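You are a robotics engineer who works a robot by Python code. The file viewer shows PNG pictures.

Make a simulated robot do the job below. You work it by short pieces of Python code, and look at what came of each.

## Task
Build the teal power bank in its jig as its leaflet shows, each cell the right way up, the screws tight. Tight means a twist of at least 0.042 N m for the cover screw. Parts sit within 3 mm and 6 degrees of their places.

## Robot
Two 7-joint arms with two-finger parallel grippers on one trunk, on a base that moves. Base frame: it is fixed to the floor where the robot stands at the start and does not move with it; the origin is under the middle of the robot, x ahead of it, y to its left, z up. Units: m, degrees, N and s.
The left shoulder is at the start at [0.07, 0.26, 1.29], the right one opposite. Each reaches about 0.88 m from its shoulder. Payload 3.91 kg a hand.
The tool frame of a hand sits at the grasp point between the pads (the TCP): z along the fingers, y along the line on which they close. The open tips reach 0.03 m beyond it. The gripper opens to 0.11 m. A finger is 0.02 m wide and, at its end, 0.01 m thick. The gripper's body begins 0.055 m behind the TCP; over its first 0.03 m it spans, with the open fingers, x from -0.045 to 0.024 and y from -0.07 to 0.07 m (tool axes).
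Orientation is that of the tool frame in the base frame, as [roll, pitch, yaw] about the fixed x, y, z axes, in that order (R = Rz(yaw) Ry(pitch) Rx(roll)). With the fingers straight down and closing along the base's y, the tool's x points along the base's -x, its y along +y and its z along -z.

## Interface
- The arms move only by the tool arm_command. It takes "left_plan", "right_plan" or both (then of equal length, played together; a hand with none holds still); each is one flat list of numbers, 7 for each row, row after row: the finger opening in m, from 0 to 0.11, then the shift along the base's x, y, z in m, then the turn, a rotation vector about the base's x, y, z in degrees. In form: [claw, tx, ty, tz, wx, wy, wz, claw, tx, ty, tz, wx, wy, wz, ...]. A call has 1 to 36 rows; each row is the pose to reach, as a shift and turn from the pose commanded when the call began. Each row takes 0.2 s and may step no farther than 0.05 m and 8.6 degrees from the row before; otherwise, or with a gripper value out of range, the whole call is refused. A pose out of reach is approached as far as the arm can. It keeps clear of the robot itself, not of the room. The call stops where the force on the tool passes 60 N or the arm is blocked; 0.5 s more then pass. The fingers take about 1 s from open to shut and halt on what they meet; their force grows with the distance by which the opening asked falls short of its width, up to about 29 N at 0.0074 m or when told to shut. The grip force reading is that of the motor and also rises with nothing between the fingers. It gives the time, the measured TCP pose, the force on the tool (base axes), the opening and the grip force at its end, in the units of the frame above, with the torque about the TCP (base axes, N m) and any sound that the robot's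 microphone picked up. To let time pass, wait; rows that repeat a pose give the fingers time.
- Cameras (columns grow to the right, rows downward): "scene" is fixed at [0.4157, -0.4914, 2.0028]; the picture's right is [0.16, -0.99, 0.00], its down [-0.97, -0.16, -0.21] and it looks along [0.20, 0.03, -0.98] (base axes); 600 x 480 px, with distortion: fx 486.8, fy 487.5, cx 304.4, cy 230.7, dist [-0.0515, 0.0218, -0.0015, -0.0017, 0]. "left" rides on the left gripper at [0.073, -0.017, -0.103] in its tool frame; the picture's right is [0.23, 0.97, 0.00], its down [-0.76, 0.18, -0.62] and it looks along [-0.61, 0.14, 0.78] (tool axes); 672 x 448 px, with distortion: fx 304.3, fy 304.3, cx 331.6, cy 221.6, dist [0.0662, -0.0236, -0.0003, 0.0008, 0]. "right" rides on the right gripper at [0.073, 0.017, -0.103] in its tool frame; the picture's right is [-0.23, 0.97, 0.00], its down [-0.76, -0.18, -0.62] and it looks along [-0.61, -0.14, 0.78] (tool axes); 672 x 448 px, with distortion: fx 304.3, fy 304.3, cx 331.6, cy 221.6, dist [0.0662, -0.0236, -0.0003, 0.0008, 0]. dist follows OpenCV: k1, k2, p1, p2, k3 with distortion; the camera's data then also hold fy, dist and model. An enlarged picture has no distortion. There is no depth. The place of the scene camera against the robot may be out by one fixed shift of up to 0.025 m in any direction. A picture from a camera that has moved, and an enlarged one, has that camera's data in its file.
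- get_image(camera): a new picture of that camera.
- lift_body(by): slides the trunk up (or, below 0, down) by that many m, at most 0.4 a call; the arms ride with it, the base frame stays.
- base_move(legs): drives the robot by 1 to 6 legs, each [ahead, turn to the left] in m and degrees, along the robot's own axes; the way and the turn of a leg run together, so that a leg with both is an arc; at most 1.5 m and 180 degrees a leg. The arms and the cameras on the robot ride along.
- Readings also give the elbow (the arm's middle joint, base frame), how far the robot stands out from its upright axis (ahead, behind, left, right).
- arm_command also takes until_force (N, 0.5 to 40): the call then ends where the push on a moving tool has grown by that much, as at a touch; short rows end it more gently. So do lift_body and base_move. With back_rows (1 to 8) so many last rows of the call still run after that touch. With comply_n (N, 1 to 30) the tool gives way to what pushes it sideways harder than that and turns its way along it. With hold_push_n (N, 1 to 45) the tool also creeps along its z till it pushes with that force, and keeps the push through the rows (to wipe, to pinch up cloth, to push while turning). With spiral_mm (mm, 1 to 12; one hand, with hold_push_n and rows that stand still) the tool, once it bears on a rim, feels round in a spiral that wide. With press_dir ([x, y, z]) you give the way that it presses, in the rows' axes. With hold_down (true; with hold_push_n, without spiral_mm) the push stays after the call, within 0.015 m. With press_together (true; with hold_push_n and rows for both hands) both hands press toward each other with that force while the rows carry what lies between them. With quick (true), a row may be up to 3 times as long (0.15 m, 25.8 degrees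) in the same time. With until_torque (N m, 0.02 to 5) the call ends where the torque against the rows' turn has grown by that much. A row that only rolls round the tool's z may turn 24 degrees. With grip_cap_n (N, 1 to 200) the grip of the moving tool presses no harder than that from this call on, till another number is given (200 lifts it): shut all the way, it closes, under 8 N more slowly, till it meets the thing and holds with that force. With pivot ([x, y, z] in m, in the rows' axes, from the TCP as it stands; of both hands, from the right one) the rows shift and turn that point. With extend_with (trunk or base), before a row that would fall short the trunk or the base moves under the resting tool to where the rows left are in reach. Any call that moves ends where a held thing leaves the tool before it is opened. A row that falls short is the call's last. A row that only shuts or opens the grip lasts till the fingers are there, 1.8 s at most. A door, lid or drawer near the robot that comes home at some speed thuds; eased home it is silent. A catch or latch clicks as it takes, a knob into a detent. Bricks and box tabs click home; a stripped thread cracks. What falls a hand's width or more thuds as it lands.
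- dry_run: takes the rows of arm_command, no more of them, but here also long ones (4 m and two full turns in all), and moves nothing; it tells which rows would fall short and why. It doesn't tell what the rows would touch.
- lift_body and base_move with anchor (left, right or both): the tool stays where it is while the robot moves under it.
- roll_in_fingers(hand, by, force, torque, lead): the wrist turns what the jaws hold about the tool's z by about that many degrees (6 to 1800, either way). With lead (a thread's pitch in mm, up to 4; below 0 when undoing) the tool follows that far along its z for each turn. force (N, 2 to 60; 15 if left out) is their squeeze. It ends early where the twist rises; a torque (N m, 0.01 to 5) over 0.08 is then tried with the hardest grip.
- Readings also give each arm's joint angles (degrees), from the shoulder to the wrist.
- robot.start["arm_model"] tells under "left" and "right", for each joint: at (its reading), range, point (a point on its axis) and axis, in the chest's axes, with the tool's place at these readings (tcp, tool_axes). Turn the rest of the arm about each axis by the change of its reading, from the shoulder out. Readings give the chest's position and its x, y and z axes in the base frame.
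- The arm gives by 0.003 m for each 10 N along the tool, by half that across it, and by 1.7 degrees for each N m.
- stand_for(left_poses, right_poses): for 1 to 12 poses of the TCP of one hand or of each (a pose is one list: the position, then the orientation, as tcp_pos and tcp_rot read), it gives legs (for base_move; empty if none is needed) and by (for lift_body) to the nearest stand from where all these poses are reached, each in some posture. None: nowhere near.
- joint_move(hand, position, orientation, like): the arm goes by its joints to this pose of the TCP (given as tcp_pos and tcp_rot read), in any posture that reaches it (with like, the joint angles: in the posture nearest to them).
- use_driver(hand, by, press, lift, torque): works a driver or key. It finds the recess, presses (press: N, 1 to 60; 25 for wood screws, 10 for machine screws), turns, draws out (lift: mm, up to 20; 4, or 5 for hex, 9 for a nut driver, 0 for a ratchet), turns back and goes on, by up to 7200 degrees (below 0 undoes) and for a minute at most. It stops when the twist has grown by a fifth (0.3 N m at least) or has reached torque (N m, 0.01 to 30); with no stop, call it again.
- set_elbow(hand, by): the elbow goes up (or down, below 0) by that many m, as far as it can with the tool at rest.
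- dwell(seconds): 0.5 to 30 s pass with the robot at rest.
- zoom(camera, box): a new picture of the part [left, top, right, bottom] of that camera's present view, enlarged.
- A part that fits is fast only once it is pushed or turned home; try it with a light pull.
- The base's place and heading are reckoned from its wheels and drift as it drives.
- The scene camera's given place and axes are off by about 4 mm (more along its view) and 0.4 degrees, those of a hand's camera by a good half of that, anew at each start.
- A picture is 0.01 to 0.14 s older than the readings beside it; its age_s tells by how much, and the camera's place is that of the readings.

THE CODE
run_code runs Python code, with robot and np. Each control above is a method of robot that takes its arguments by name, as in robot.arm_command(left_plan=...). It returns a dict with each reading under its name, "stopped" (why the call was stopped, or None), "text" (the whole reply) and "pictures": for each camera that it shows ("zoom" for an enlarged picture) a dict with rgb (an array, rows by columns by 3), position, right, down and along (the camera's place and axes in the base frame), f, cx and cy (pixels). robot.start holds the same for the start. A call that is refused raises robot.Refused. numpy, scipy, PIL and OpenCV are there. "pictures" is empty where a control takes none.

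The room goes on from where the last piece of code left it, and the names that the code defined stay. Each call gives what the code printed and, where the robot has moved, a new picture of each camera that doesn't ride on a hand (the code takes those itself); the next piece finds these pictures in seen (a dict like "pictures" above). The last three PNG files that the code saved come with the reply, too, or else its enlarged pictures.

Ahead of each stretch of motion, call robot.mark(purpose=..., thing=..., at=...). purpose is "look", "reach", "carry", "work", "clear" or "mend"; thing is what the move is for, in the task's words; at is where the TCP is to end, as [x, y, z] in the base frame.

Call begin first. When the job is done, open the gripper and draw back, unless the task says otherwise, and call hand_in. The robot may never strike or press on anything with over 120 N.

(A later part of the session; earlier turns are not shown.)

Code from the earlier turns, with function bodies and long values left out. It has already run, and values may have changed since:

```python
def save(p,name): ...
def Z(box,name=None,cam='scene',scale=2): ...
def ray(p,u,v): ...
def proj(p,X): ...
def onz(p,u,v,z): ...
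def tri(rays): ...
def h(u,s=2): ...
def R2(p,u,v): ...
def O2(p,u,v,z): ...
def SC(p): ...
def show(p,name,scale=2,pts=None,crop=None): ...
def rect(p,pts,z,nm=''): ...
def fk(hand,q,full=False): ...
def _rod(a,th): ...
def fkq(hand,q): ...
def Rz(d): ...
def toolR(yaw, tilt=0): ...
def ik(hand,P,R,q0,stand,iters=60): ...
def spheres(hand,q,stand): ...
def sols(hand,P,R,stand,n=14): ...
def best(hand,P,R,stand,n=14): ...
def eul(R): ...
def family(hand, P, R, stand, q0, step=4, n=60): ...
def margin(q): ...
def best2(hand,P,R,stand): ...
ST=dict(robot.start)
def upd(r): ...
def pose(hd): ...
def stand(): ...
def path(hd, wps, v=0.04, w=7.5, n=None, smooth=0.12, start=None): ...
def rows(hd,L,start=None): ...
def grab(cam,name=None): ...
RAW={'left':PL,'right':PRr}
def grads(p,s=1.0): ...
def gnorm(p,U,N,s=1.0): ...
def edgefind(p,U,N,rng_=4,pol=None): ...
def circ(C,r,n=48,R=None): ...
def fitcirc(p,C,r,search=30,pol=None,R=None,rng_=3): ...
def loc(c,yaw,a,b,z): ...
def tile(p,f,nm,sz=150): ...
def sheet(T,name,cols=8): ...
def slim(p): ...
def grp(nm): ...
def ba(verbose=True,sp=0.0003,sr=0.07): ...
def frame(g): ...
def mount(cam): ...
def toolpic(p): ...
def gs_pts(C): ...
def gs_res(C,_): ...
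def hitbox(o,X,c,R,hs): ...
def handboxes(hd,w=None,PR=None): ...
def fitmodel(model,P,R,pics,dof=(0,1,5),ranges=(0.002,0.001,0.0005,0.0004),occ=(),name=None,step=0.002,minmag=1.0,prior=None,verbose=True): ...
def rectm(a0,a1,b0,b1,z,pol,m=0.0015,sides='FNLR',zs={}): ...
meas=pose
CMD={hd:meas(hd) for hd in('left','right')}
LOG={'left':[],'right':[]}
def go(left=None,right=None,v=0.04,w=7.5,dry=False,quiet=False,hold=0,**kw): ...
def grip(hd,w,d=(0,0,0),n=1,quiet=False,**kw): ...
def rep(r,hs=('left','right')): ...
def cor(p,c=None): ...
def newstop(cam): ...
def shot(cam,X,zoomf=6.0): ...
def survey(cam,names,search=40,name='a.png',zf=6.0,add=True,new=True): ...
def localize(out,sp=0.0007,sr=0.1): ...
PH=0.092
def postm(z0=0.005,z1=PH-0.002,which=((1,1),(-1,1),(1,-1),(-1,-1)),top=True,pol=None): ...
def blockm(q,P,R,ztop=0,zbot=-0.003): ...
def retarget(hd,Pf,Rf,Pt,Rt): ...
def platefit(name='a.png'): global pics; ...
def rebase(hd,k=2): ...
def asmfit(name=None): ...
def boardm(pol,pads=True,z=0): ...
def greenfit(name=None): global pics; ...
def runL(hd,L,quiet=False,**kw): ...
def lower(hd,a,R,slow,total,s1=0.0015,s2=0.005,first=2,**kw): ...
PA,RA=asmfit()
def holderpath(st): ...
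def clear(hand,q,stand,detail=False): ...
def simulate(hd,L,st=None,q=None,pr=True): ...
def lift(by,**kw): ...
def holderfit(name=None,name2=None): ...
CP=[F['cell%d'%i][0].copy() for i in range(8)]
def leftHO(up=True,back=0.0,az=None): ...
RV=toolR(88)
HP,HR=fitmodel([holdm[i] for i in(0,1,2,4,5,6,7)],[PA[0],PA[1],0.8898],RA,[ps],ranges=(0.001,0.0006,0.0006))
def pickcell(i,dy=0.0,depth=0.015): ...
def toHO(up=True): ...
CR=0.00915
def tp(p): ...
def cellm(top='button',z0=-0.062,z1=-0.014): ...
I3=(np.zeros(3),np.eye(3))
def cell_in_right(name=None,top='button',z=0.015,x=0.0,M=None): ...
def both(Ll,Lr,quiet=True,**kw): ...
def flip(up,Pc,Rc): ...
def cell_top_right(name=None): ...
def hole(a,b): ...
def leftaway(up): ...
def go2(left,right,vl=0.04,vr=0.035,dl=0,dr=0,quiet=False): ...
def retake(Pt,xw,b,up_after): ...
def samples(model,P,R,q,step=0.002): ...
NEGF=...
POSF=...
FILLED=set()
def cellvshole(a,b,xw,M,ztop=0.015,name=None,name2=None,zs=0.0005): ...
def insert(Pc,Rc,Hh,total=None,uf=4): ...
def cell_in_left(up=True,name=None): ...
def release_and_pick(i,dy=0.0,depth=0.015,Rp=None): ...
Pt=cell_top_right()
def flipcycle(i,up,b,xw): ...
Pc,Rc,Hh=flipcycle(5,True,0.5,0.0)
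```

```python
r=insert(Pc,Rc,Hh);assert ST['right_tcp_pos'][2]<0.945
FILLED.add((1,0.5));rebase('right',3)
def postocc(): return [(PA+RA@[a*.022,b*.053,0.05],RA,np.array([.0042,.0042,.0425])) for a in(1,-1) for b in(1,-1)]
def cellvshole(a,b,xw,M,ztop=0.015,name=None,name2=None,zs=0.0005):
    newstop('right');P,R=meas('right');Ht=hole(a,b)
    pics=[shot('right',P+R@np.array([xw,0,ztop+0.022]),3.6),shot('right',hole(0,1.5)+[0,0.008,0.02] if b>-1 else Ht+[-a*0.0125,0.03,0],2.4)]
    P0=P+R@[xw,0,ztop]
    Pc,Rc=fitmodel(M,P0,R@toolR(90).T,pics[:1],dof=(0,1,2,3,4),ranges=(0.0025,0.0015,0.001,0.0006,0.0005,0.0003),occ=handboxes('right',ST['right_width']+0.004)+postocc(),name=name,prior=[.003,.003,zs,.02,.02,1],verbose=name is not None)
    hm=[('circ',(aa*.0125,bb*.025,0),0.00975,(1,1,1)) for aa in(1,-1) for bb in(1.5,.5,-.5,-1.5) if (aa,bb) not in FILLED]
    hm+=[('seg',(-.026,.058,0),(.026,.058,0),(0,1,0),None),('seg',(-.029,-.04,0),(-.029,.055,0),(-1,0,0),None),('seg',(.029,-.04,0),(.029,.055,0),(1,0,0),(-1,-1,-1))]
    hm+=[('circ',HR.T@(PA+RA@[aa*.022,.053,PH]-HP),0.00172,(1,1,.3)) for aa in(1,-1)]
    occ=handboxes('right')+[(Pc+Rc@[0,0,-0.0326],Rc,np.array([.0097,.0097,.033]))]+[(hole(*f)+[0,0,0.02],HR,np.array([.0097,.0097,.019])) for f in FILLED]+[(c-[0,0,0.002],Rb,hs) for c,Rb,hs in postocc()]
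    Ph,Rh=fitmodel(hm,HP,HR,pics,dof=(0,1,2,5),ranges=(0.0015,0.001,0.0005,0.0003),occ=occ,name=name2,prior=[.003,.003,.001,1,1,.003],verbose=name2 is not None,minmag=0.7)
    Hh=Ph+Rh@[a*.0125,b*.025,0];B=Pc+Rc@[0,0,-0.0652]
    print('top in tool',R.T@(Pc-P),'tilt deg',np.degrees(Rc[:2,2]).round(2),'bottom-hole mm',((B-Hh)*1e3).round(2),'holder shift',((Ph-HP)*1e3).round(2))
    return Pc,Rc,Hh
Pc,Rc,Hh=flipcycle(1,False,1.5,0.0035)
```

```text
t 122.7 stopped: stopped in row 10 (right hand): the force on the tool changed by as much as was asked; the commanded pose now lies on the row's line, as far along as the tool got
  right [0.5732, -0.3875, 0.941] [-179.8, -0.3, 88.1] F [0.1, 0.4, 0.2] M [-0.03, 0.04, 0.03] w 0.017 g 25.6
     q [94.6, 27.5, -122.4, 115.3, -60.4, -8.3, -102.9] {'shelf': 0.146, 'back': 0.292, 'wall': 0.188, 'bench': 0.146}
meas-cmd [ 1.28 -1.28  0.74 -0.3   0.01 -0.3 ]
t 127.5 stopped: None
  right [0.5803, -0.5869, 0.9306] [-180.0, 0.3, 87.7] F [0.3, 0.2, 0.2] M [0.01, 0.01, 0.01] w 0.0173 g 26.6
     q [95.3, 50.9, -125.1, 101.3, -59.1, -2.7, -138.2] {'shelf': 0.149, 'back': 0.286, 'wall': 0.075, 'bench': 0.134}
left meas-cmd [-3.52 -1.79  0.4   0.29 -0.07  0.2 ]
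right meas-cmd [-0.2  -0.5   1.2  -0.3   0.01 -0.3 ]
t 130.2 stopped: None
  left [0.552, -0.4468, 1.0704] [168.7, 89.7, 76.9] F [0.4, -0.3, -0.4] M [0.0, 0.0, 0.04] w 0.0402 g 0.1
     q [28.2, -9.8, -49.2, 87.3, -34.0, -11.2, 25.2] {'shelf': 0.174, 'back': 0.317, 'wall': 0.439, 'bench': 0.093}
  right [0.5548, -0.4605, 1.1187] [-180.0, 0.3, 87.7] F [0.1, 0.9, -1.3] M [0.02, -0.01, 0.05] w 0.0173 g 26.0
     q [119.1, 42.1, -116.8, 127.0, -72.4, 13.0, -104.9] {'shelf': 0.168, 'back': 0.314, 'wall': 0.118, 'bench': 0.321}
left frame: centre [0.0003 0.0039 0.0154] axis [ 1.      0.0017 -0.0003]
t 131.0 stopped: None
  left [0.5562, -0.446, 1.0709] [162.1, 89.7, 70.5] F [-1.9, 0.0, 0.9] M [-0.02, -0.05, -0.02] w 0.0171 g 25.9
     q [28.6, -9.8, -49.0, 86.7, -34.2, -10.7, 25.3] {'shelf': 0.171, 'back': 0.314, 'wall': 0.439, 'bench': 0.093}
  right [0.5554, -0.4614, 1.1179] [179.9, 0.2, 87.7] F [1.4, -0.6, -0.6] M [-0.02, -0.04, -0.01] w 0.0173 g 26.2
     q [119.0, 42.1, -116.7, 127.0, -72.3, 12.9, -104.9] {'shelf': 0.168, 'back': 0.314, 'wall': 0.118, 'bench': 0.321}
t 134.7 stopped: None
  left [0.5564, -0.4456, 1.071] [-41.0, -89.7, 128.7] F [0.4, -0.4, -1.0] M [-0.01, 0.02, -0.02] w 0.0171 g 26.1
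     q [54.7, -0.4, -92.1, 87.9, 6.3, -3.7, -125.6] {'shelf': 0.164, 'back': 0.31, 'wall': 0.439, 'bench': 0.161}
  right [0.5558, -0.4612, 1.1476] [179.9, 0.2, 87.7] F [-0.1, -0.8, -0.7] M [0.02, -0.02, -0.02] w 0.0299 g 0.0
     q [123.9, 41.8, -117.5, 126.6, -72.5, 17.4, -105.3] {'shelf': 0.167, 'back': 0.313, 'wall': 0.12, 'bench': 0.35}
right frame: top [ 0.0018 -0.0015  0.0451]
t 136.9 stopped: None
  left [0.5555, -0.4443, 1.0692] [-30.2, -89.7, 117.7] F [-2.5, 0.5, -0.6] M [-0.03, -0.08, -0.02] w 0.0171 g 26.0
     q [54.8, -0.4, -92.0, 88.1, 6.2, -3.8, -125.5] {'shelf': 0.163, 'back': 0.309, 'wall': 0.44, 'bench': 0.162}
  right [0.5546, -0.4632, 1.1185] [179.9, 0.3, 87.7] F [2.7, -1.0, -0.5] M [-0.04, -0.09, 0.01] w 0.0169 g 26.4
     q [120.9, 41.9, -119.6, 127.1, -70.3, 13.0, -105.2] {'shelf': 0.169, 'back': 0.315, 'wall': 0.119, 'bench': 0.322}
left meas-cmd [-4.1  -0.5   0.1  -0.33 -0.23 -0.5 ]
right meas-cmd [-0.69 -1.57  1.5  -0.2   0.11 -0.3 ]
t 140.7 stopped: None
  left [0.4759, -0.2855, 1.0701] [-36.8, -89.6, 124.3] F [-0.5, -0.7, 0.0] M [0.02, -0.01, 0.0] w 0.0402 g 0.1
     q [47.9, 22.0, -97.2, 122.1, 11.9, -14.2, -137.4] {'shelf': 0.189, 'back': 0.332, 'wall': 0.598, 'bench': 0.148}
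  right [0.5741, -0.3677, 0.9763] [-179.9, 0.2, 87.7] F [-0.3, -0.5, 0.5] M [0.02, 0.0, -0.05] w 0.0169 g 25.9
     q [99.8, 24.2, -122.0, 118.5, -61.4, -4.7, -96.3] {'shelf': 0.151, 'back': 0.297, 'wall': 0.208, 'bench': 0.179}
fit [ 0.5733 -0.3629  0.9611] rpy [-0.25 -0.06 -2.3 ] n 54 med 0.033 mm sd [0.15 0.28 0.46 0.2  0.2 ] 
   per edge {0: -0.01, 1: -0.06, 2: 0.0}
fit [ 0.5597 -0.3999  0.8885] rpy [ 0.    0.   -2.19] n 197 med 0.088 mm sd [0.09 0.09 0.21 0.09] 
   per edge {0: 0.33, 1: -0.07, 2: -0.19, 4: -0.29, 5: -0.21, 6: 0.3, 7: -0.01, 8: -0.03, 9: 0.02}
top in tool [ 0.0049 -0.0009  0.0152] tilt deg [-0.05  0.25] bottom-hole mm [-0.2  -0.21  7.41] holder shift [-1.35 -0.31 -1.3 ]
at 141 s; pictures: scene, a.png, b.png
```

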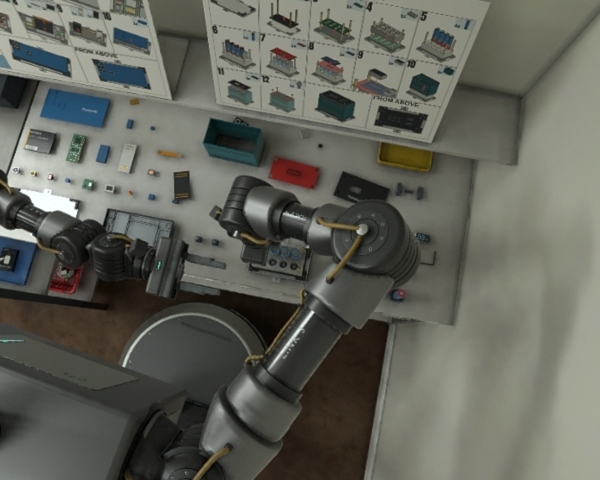

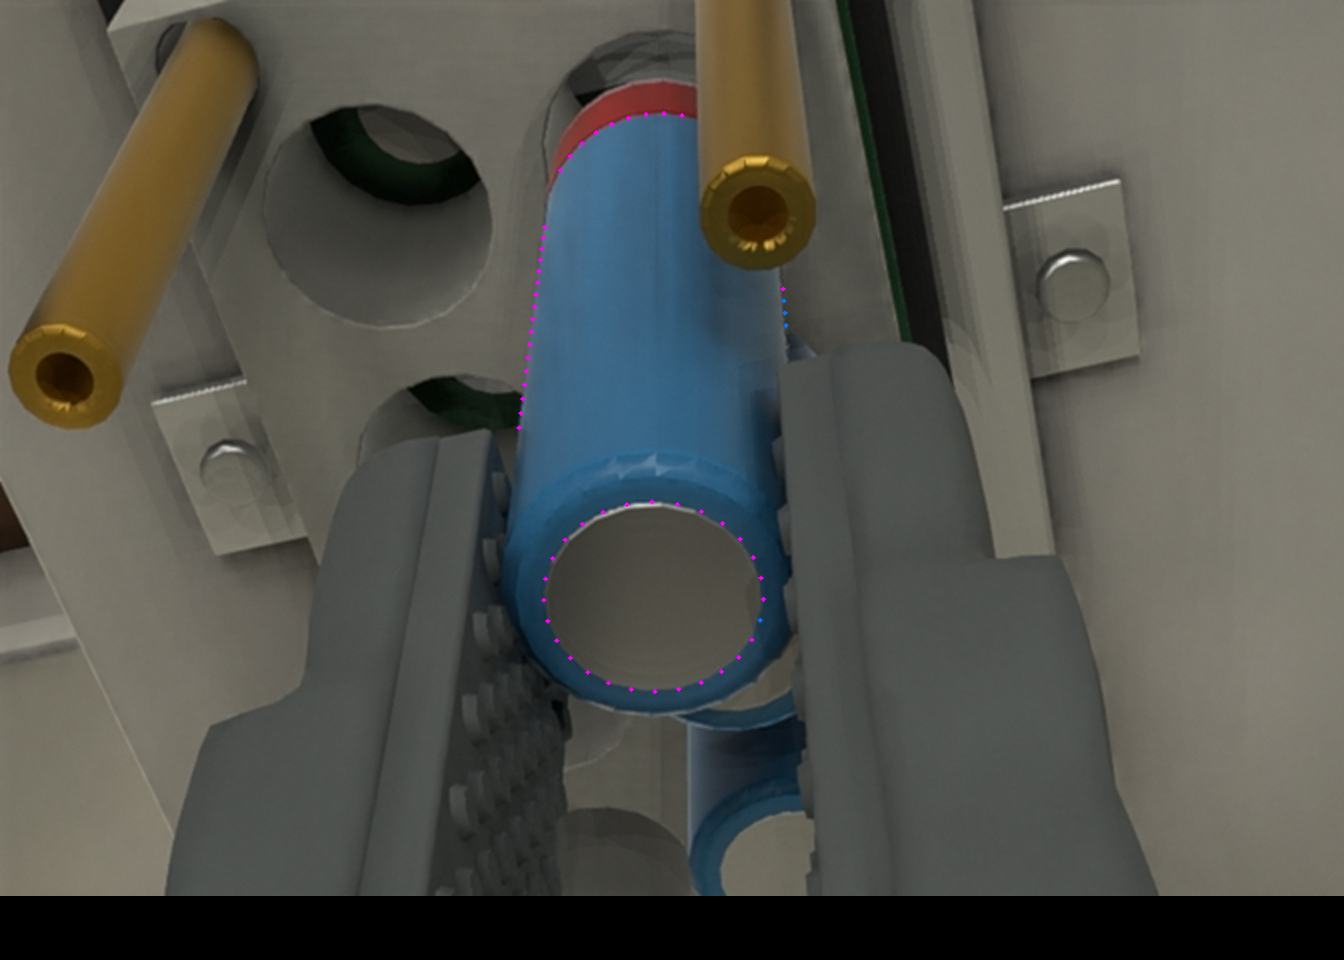

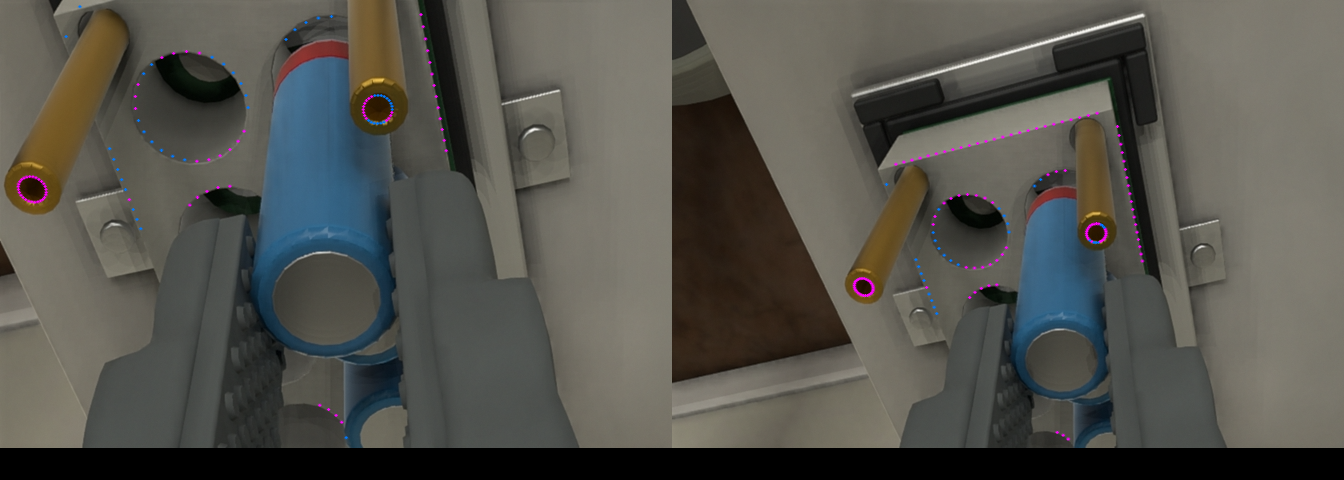

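```python
def cellvshole(a,b,xw,M,ztop=0.015,name=None,name2=None,zs=0.0005):
    newstop('right');P,R=meas('right');Ht=hole(a,b)
    pics=[shot('right',P+R@np.array([xw,0,ztop+0.022]),3.6),shot('right',hole(0,1.5)+[0,0.008,0.02] if b>-1 else Ht+[-a*0.0125,0.03,0],2.4)]
    P0=P+R@[xw,0,ztop]
    Pc,Rc=fitmodel(M,P0,R@toolR(90).T,pics[:1],dof=(0,1,2,3,4),ranges=(0.0025,0.0015,0.001,0.0006,0.0005,0.0003),occ=handboxes('right',ST['right_width']+0.004)+postocc(),name=name,prior=[.003,.003,zs,.02,.02,1],verbose=name is not None)
    hm=[('circ',(aa*.0125,bb*.025,0),0.00975,(1,1,1)) for aa in(1,-1) for bb in(1.5,.5,-.5,-1.5) if (aa,bb) not in FILLED]
    hm+=[('seg',(-.026,.058,0),(.026,.058,0),(0,1,0),None),('seg',(.029,-.04,0),(.029,.055,0),(1,0,0),(-1,-1,-1))]
    occ=handboxes('right')+[(Pc+Rc@[0,0,-0.0326],Rc,np.array([.0097,.0097,.033]))]+[(hole(*f)+[0,0,0.02],HR,np.array([.0097,.0097,.019])) for f in FILLED]+postocc()
    Ph,Rh=fitmodel(hm,HP,HR,pics,dof=(0,1,2,5),ranges=(0.002,0.0012,0.0007,0.0005,0.0003),occ=occ,name=name2,prior=[.003,.003,.0008,1,1,.004],verbose=name2 is not None,minmag=0.7)
    Hh=Ph+Rh@[a*.0125,b*.025,0];B=Pc+Rc@[0,0,-0.0652]
    print('top in tool',R.T@(Pc-P),'tilt deg',np.degrees(Rc[:2,2]).round(2),'bottom-hole mm',((B-Hh)*1e3).round(2),'holder shift',((Ph-HP)*1e3).round(2))
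    return Pc,Rc,Hh
Pc,Rc,Hh=cellvshole(1,1.5,0.0035,NEGF,name2='b.png')
```

```text
fit [ 0.5598 -0.3992  0.8905] rpy [ 0.    0.   -1.88] n 112 med 0.072 mm sd [0.11 0.16 0.37 0.13] 
   per edge {0: 0.13, 1: -0.03, 2: -0.01, 4: 0.15, 5: -0.4, 6: 0.04}
top in tool [ 0.0048 -0.0009  0.0152] tilt deg [-0.05  0.25] bottom-hole mm [-0.18 -1.06  5.37] holder shift [-1.18  0.47  0.75]
at 141 s; pictures: b.png
```

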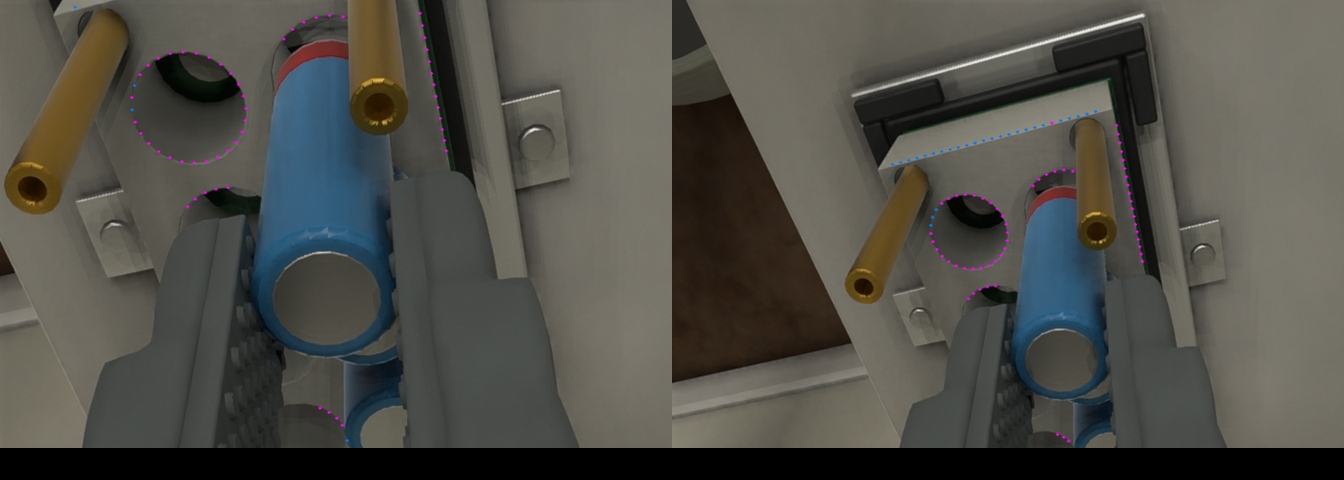

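```python
def onray(Hh,z):
    o=cor(RAW['right'])['position'];return o+(Hh-o)*(z-o[2])/(Hh[2]-o[2])
Hh=onray(Hh,0.8895);print(Pc+Rc@[0,0,-.0652]-Hh)
r=insert(Pc,Rc,Hh)
newstop('right');show(RAW['right'],'a.png')
```

```text
[-0.0001 -0.0007  0.0064]
t 143.4 stopped: stopped in row 10 (right hand): the force on the tool changed by as much as was asked; the commanded pose now lies on the row's line, as far along as the tool got
  right [0.5745, -0.3658, 0.9432] [-179.9, 0.2, 87.7] F [0.0, -0.1, 0.1] M [0.03, 0.04, -0.01] w 0.0169 g 26.2
     q [95.5, 23.5, -123.1, 115.1, -59.9, -7.8, -98.8] {'shelf': 0.145, 'back': 0.291, 'wall': 0.212, 'bench': 0.146}
at 143 s; pictures: scene, a.png
```

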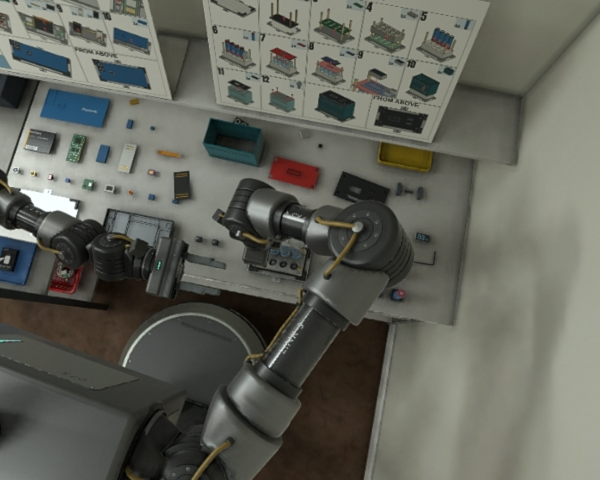

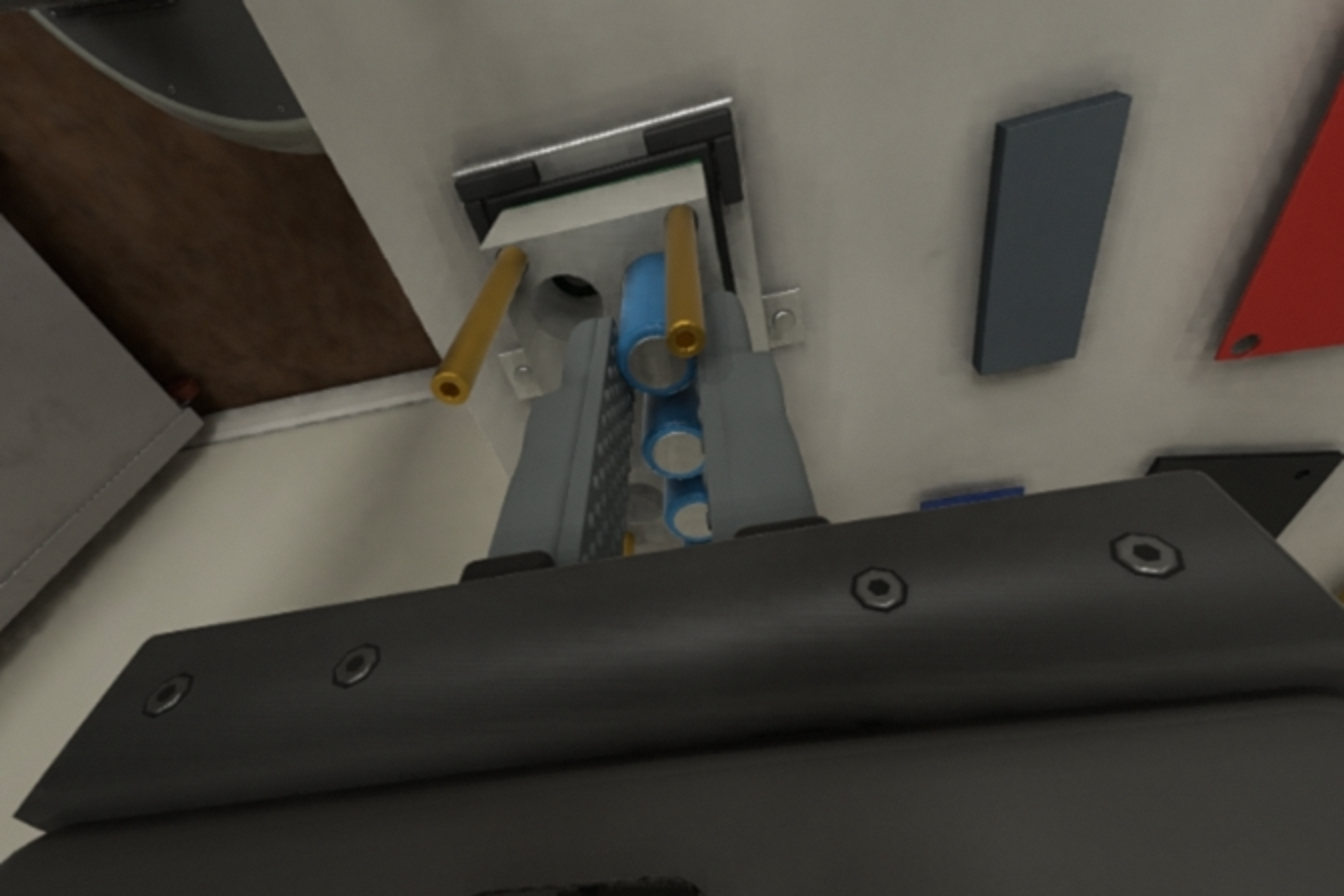

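```python
FILLED.add((1,1.5));rebase('right',3)
DEP=0.011
def nearcell(i,b,xw,leftW=None):
    P=CMD['right'][0];G=CP[i]+[0,0,0.03-DEP]-RV[:,0]*xw
    robot.mark(purpose='reach',thing='cell',at=list(G))
    W=[([P[0],P[1],0.998],None,None),([G[0],G[1]+0.012,0.992],RV,0.031),(G+[0,0,0.035],None,None),(G,None,None)]
    q=simulate('right',path('right',W,0.028,start=CMD['right']),pr=False);c=clear('right',q,stand(),True);assert c['wall']>0.015 and margin(q)>3,(q,c)
    if leftW: r=go2(leftW,W,vr=0.028,quiet=True)
    else: r=go(right=W,v=0.028,quiet=True);assert r['stopped'] is None
    print('meas-cmd',LOG['right'][-1].round(2))
    r=grip('right',0.008,n=2);assert 0.015<ST['right_width']<0.02 and ST['right_grip_force']>15
    H=hole(-1,b)-RV[:,0]*xw+[0,0,0.005+0.0652+0.03-DEP]
    robot.mark(purpose='carry',thing='cell',at=[H[0],H[1],0.959])
    r=go(right=[(G+[0,0,0.04],None,None),([0.5*(G[0]+H[0]),min(G[1]+0.09,-0.52),1.05],None,None),([H[0],H[1]-0.01,1.058],None,None),([H[0],H[1],1.03],None,None),(H,None,None)],v=0.03)
    assert r['stopped'] is None
    return cellvshole(-1,b,xw,POSF,ztop=0.03-DEP,name='a.png',name2='b.png')
robot.mark(purpose='clear',thing='cell',at=[0.574,-0.366,1.0]);grip('right',0.027,quiet=True)
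LW=[([0.60,-0.10,1.04],toolR(-93,78),0.082)];simulate('left',path('left',LW,start=CMD['left']))
Pc,Rc,Hh=nearcell(6,-1.5,-0.0035,LW)
```

```text
sim left [  62.   51.  -99.  119.   -1.   10. -124.] err 0.0000 min margin 20 {'shelf': 0.138, 'back': 0.278, 'wall': 0.606, 'bench': 0.151}
meas-cmd [-0.91  1.95 -2.23  0.39 -0.21  0.2 ]
t 149.1 stopped: None
  right [0.5218, -0.6283, 0.9315] [179.8, -0.4, 88.2] F [0.3, -0.5, 0.7] M [0.01, -0.05, -0.01] w 0.0172 g 26.2
     q [94.4, 62.8, -123.2, 106.4, -60.8, -5.7, -145.8] {'shelf': 0.205, 'back': 0.342, 'wall': 0.036, 'bench': 0.135}
right meas-cmd [ 1.85  0.35 -1.    0.19 -0.21  0.1 ]
t 152.4 stopped: None
  right [0.5491, -0.4328, 0.978] [179.8, -0.2, 88.1] F [0.0, -0.1, -1.7] M [0.01, 0.0, -0.01] w 0.0172 g 26.0
     q [97.1, 37.9, -117.6, 123.2, -66.9, -7.9, -105.0] {'shelf': 0.172, 'back': 0.318, 'wall': 0.135, 'bench': 0.181}
fit [ 0.5487 -0.4385  0.9592] rpy [ 0.19 -0.81 -1.9 ] n 82 med 0.041 mm sd [0.11 0.27 0.45 0.16 0.13] 
   per edge {0: 0.02, 1: -0.01, 2: 0.08, 3: -0.0}
fit [ 0.5614 -0.3995  0.8903] rpy [ 0.    0.   -2.13] n 100 med 0.084 mm sd [0.06 0.1  0.35 0.15] 
   per edge {0: -0.1, 1: 0.03, 2: 0.08, 3: -0.06, 5: -0.03}
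top in tool [-0.0057 -0.0003  0.0188] tilt deg [-0.81 -0.16] bottom-hole mm [ 2.01 -1.82  3.73] holder shift [0.43 0.19 0.49]
at 152 s; pictures: scene, a.png, b.png
```

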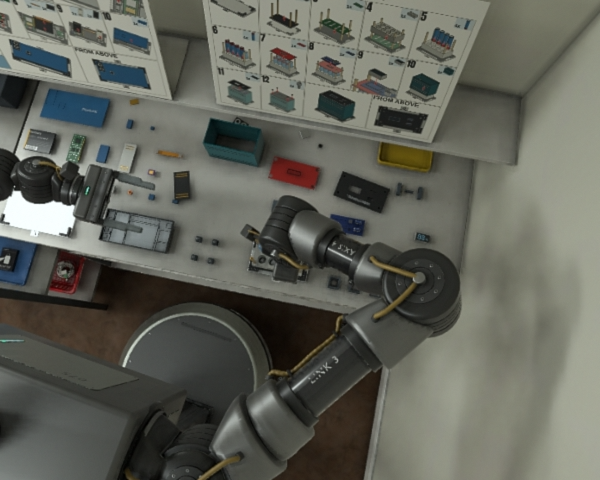

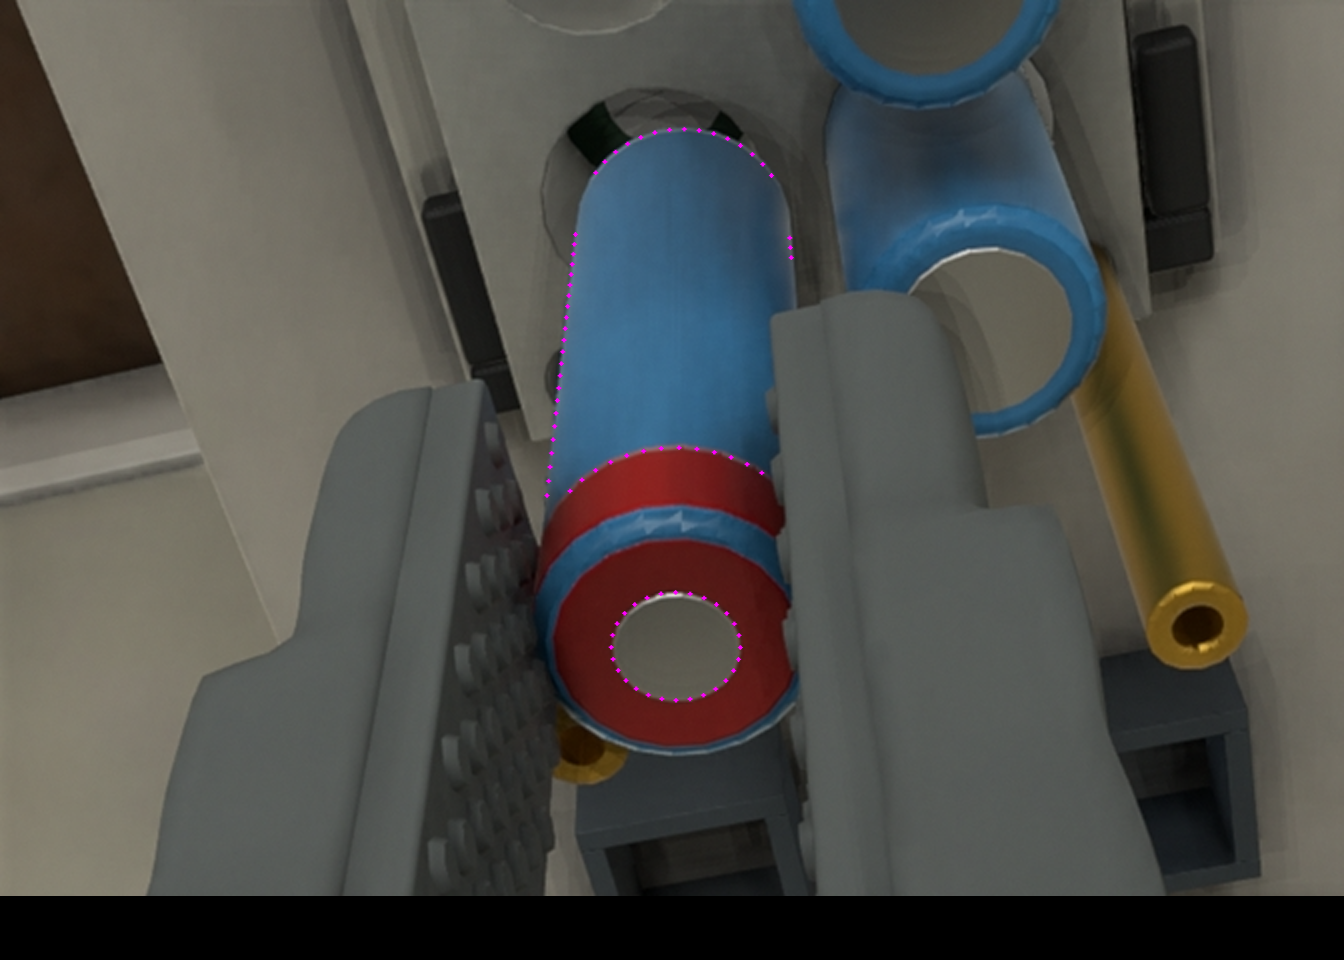

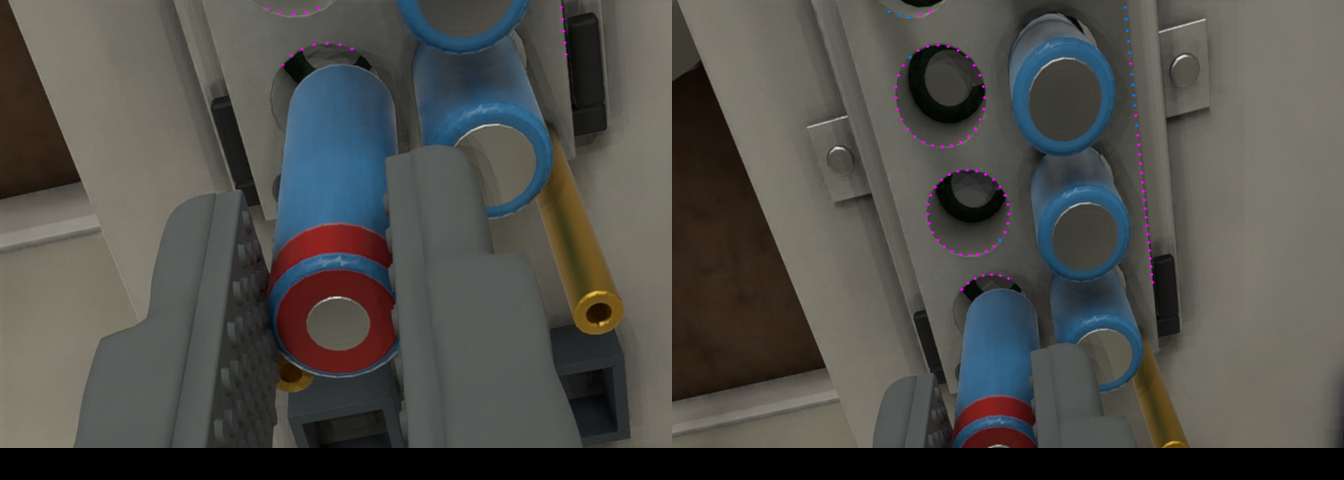

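```python
Pc,Rc,Hh=cellvshole(-1,-1.5,-0.005,POSF,ztop=0.0178)
def insert_near(Pc,Rc,Hh):
    B=Pc+Rc@[0,0,-0.0652+0.006];d=Hh-B;P,R=CMD['right'];gap=B[2]-0.006-Hh[2];zm=meas('right')[0][2]
    a=P+[d[0],d[1],-(gap-0.003)];tot=(zm-(gap-0.003))-0.9595
    return lower('right',a,R,0.0045,tot,s2=0.004,first=2 if np.hypot(*d[:2])>0.0015 else 1,until_force=4)
r=insert_near(Pc,Rc,Hh)
assert ST['right_tcp_pos'][2]<0.963
robot.mark(purpose='clear',thing='cell',at=[*CMD['right'][0][:2],1.0]);r=grip('right',0.027)
newstop('right');p=shot('right',hole(-1,-1.5)+[0,0,0.03],3);show(p,'a.png')
```

```text
top in tool [-0.0052 -0.0002  0.0178] tilt deg [-0.77  0.04] bottom-hole mm [ 2.13 -1.48  4.81] holder shift [0.43 0.19 0.38]
right meas-cmd [ 1.1   1.17 -1.5   0.19 -0.31  0.1 ]
t 154.7 stopped: None
  right [0.5463, -0.4305, 0.959] [179.7, -0.2, 88.1] F [0.5, 0.6, -0.9] M [0.01, -0.02, 0.03] w 0.0172 g 26.3
     q [94.5, 37.5, -118.1, 122.2, -66.0, -10.3, -105.7] {'shelf': 0.172, 'back': 0.318, 'wall': 0.136, 'bench': 0.163}
t 155.2 stopped: None
  right [0.5466, -0.4305, 0.9585] [179.8, -0.2, 88.1] F [0.4, -0.7, 0.1] M [0.0, 0.01, 0.04] w 0.0272 g 0.0
     q [94.4, 37.5, -118.1, 122.0, -65.9, -10.2, -105.8] {'shelf': 0.171, 'back': 0.317, 'wall': 0.136, 'bench': 0.162}
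at 155 s; pictures: scene, a.png
```

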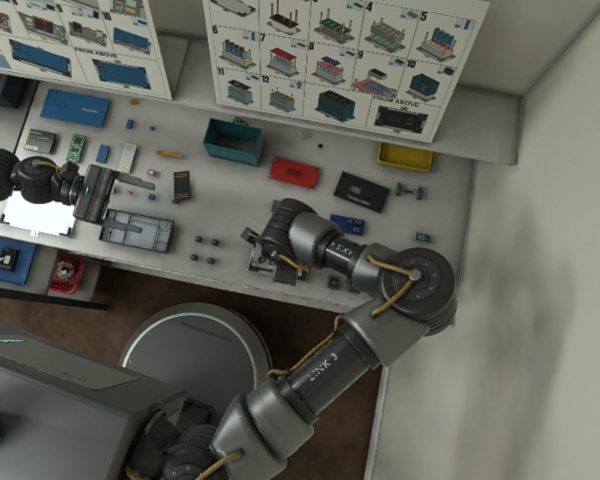

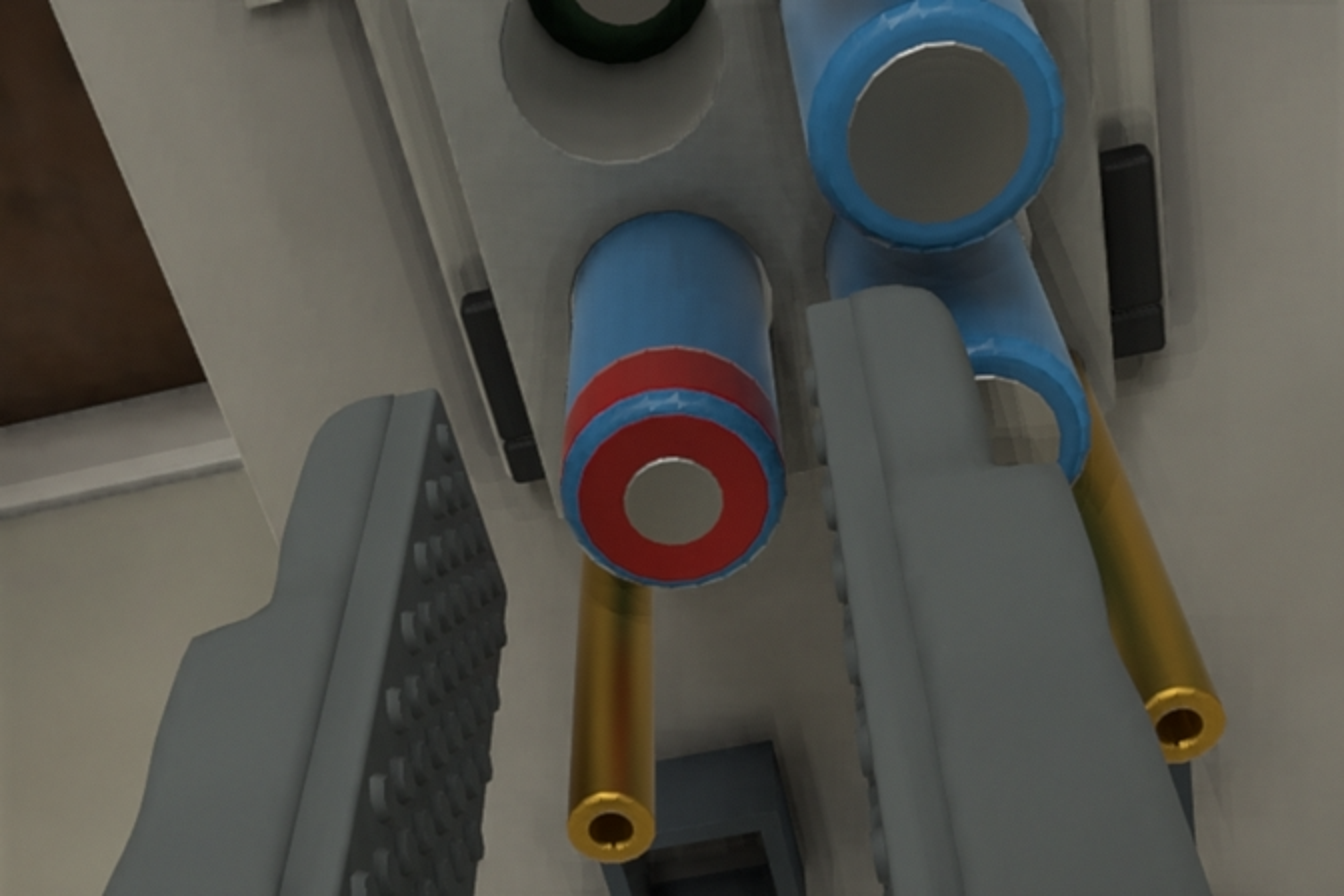

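```python
FILLED.add((-1,-1.5));rebase('right',3)
Pc,Rc,Hh=nearcell(2,-0.5,0.0)
```

```text
meas-cmd [ 0.28 -2.78  1.05  0.    0.    0.2 ]
t 159.0 stopped: None
  right [0.5772, -0.6373, 0.9336] [-180.0, 0.0, 88.2] F [-0.3, 0.2, 0.2] M [0.05, 0.01, 0.0] w 0.0174 g 26.3
     q [93.0, 55.7, -121.4, 94.4, -61.0, -0.5, -149.1] {'shelf': 0.152, 'back': 0.285, 'wall': 0.058, 'bench': 0.135}
right meas-cmd [ 1.44  0.36 -1.7   0.    0.    0.2 ]
t 162.5 stopped: None
  right [0.5495, -0.4113, 0.9773] [-180.0, 0.0, 88.2] F [-1.0, -0.4, -0.5] M [0.0, 0.0, 0.0] w 0.0174 g 26.1
     q [96.0, 34.4, -117.3, 123.1, -67.0, -8.6, -101.5] {'shelf': 0.171, 'back': 0.317, 'wall': 0.153, 'bench': 0.181}
fit [ 0.5477 -0.4113  0.9583] rpy [ 0.04  0.31 -1.8 ] n 94 med 0.023 mm sd [0.11 0.23 0.41 0.14 0.12] 
   per edge {0: 0.01, 1: -0.05, 2: 0.0, 3: -0.01}
fit [ 0.56   -0.3992  0.8899] rpy [ 0.    0.   -2.17] n 99 med 0.067 mm sd [0.05 0.09 0.38 0.12] 
   per edge {0: 0.07, 1: 0.05, 2: 0.0, 4: -0.01}
top in tool [-0.     -0.0018  0.019 ] tilt deg [ 0.31 -0.05] bottom-hole mm [0.4  0.04 3.24] holder shift [-1.06  0.41  0.09]
at 162 s; pictures: scene, a.png, b.png
```

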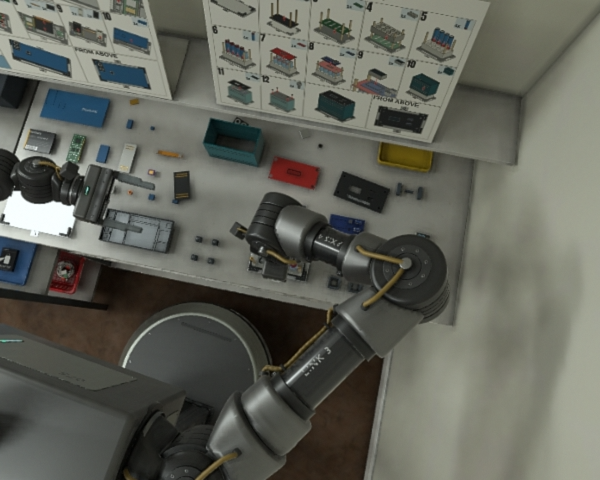

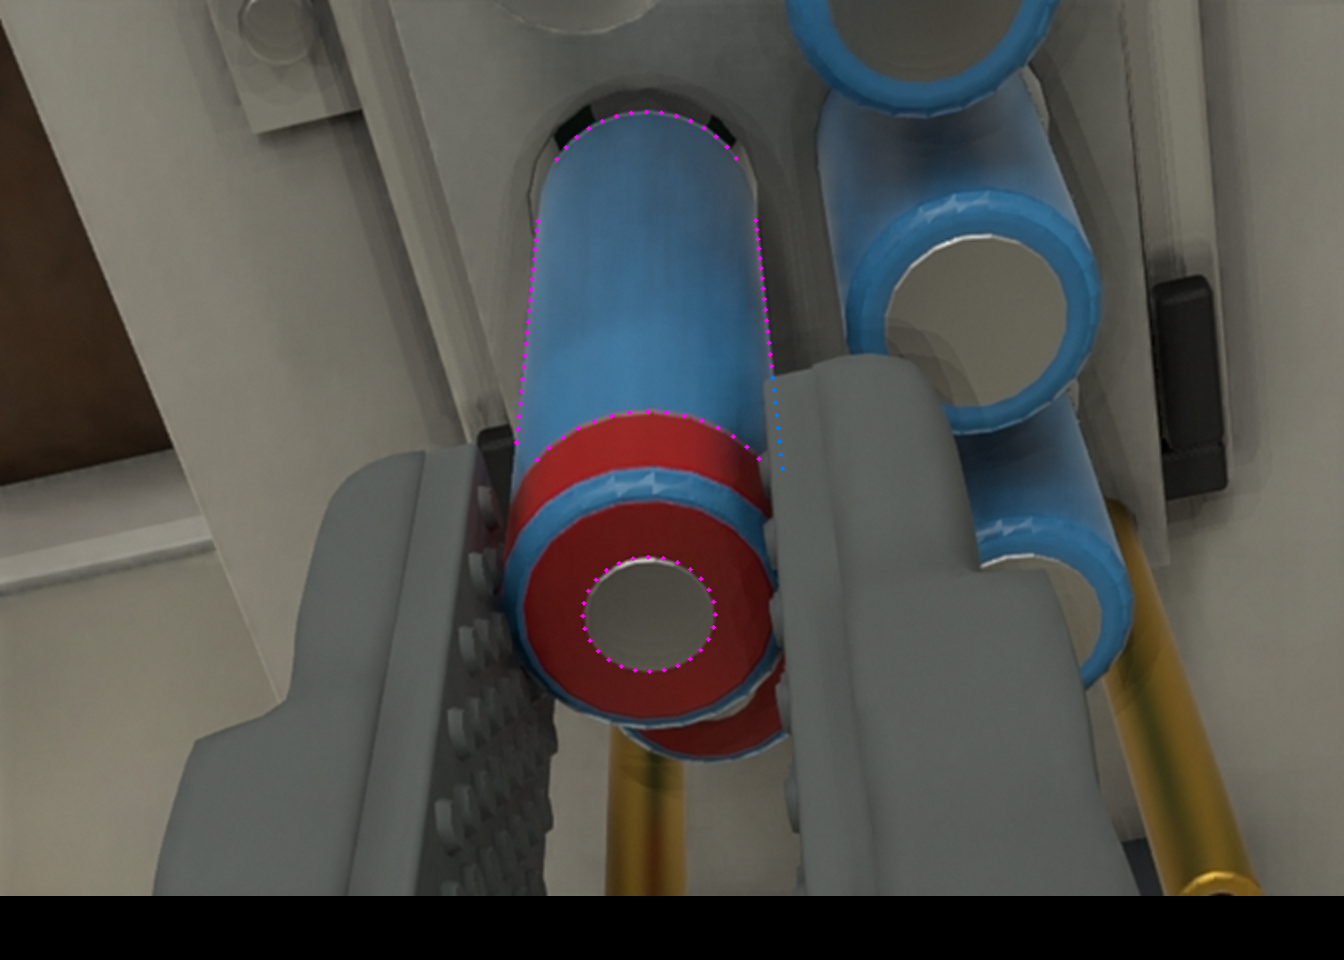

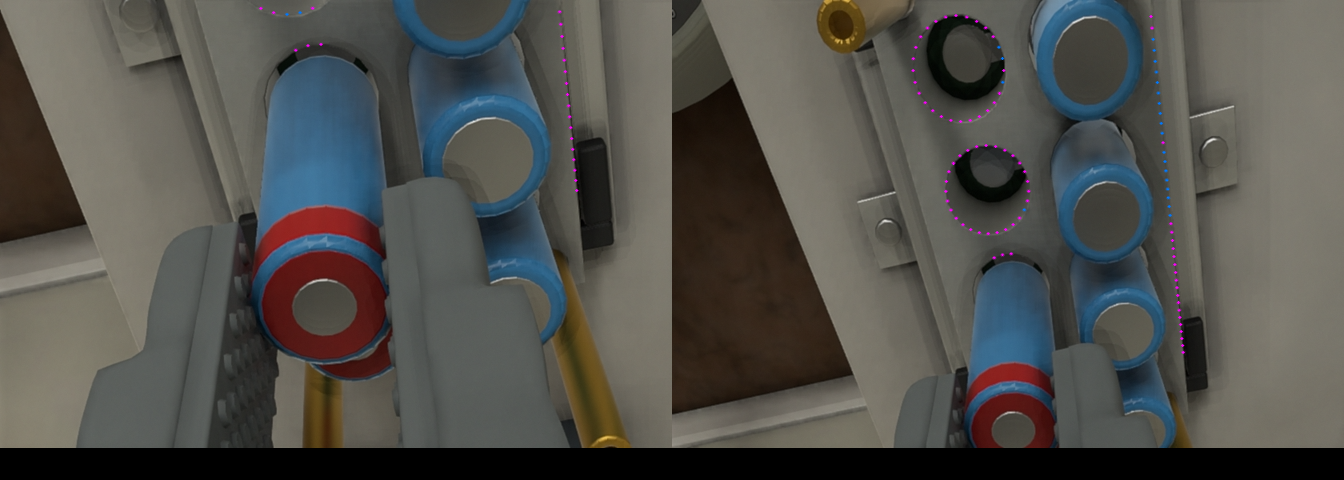

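```python
def drop(Pc,Rc,Hh,b):
    r=insert_near(Pc,Rc,Hh);assert ST['right_tcp_pos'][2]<0.963
    robot.mark(purpose='clear',thing='cell',at=[*CMD['right'][0][:2],1.0]);r=grip('right',0.027,quiet=True);FILLED.add((-1,b))
    newstop('right');p=shot('right',hole(-1,b)+[0,0,0.03],3);show(p,'a.png')
drop(Pc,Rc,Hh,-0.5)
P=CMD['right'][0]
for i in (7,3):
  for yw in (88,60,35):
    G=CP[i]+[0,0,0.019];W=[([P[0],P[1],0.998],None,None),([G[0],G[1]+0.012,0.992],toolR(yw),0.031),(G+[0,0,0.035],None,None),(G,None,None)]
    print(i,yw);q=simulate('right',path('right',W,0.028,start=CMD['right']));p_,r_,pts,axs=fkq('right',q);print('   elbow axis',Rz(stand()[2])@axs[3])
qs=cor(RAW['scene']);print([O2(qs,*u,0.8496) for u in [(908,652),(947,320)]],[O2(qs,*u,0.0) for u in [(776,655),(730,950)]])
```

```text
right meas-cmd [ 0.08 -0.    0.4   0.    0.    0.2 ]
t 164.4 stopped: None
  right [0.5477, -0.4117, 0.9616] [-180.0, 0.0, 88.2] F [-0.3, -0.3, -0.9] M [0.01, -0.01, 0.01] w 0.0174 g 25.9
     q [93.7, 34.1, -117.9, 121.8, -66.1, -10.6, -102.6] {'shelf': 0.17, 'back': 0.316, 'wall': 0.154, 'bench': 0.164}
7 88
sim right [  96.   65. -126.   98.  -60.   -2. -156.] err 0.0000 min margin 15 {'shelf': 0.17, 'back': 0.316, 'wall': 0.026, 'bench': 0.137}
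   elbow axis [0.4784 0.1708 0.8614]
7 60
sim right [  95.   66. -125.   98.  -60.   -2. -128.] err 0.0000 min margin 15 {'shelf': 0.17, 'back': 0.316, 'wall': 0.026, 'bench': 0.137}
   elbow axis [0.4722 0.1623 0.8664]
7 35
sim right [  95.   66. -124.   98.  -61.   -2. -103.] err 0.0000 min margin 14 {'shelf': 0.157, 'back': 0.303, 'wall': 0.026, 'bench': 0.137}
   elbow axis [0.4667 0.155  0.8707]
3 88
sim right [  95.   57. -125.   87.  -59.    4. -157.] err 0.0000 min margin 15 {'shelf': 0.145, 'back': 0.287, 'wall': 0.048, 'bench': 0.137}
   elbow axis [0.4641 0.2418 0.8521]
3 60
sim right [  94.   58. -124.   87.  -60.    3. -129.] err 0.0000 min margin 16 {'shelf': 0.125, 'back': 0.271, 'wall': 0.047, 'bench': 0.137}
   elbow axis [0.455  0.2272 0.861 ]
3 35
sim right [  93.   58. -122.   87.  -60.    3. -105.] err 0.0000 min margin 16 {'shelf': 0.102, 'back': 0.248, 'wall': 0.046, 'bench': 0.137}
   elbow axis [0.4469 0.2144 0.8685]
[array([ 0.4721, -0.8243,  0.8496]), array([ 0.8843, -0.8326,  0.8496])] [array([ 0.4771, -0.8062,  0.    ]), array([-0.0902, -0.7929,  0.    ])]
at 165 s; pictures: scene, a.png
```

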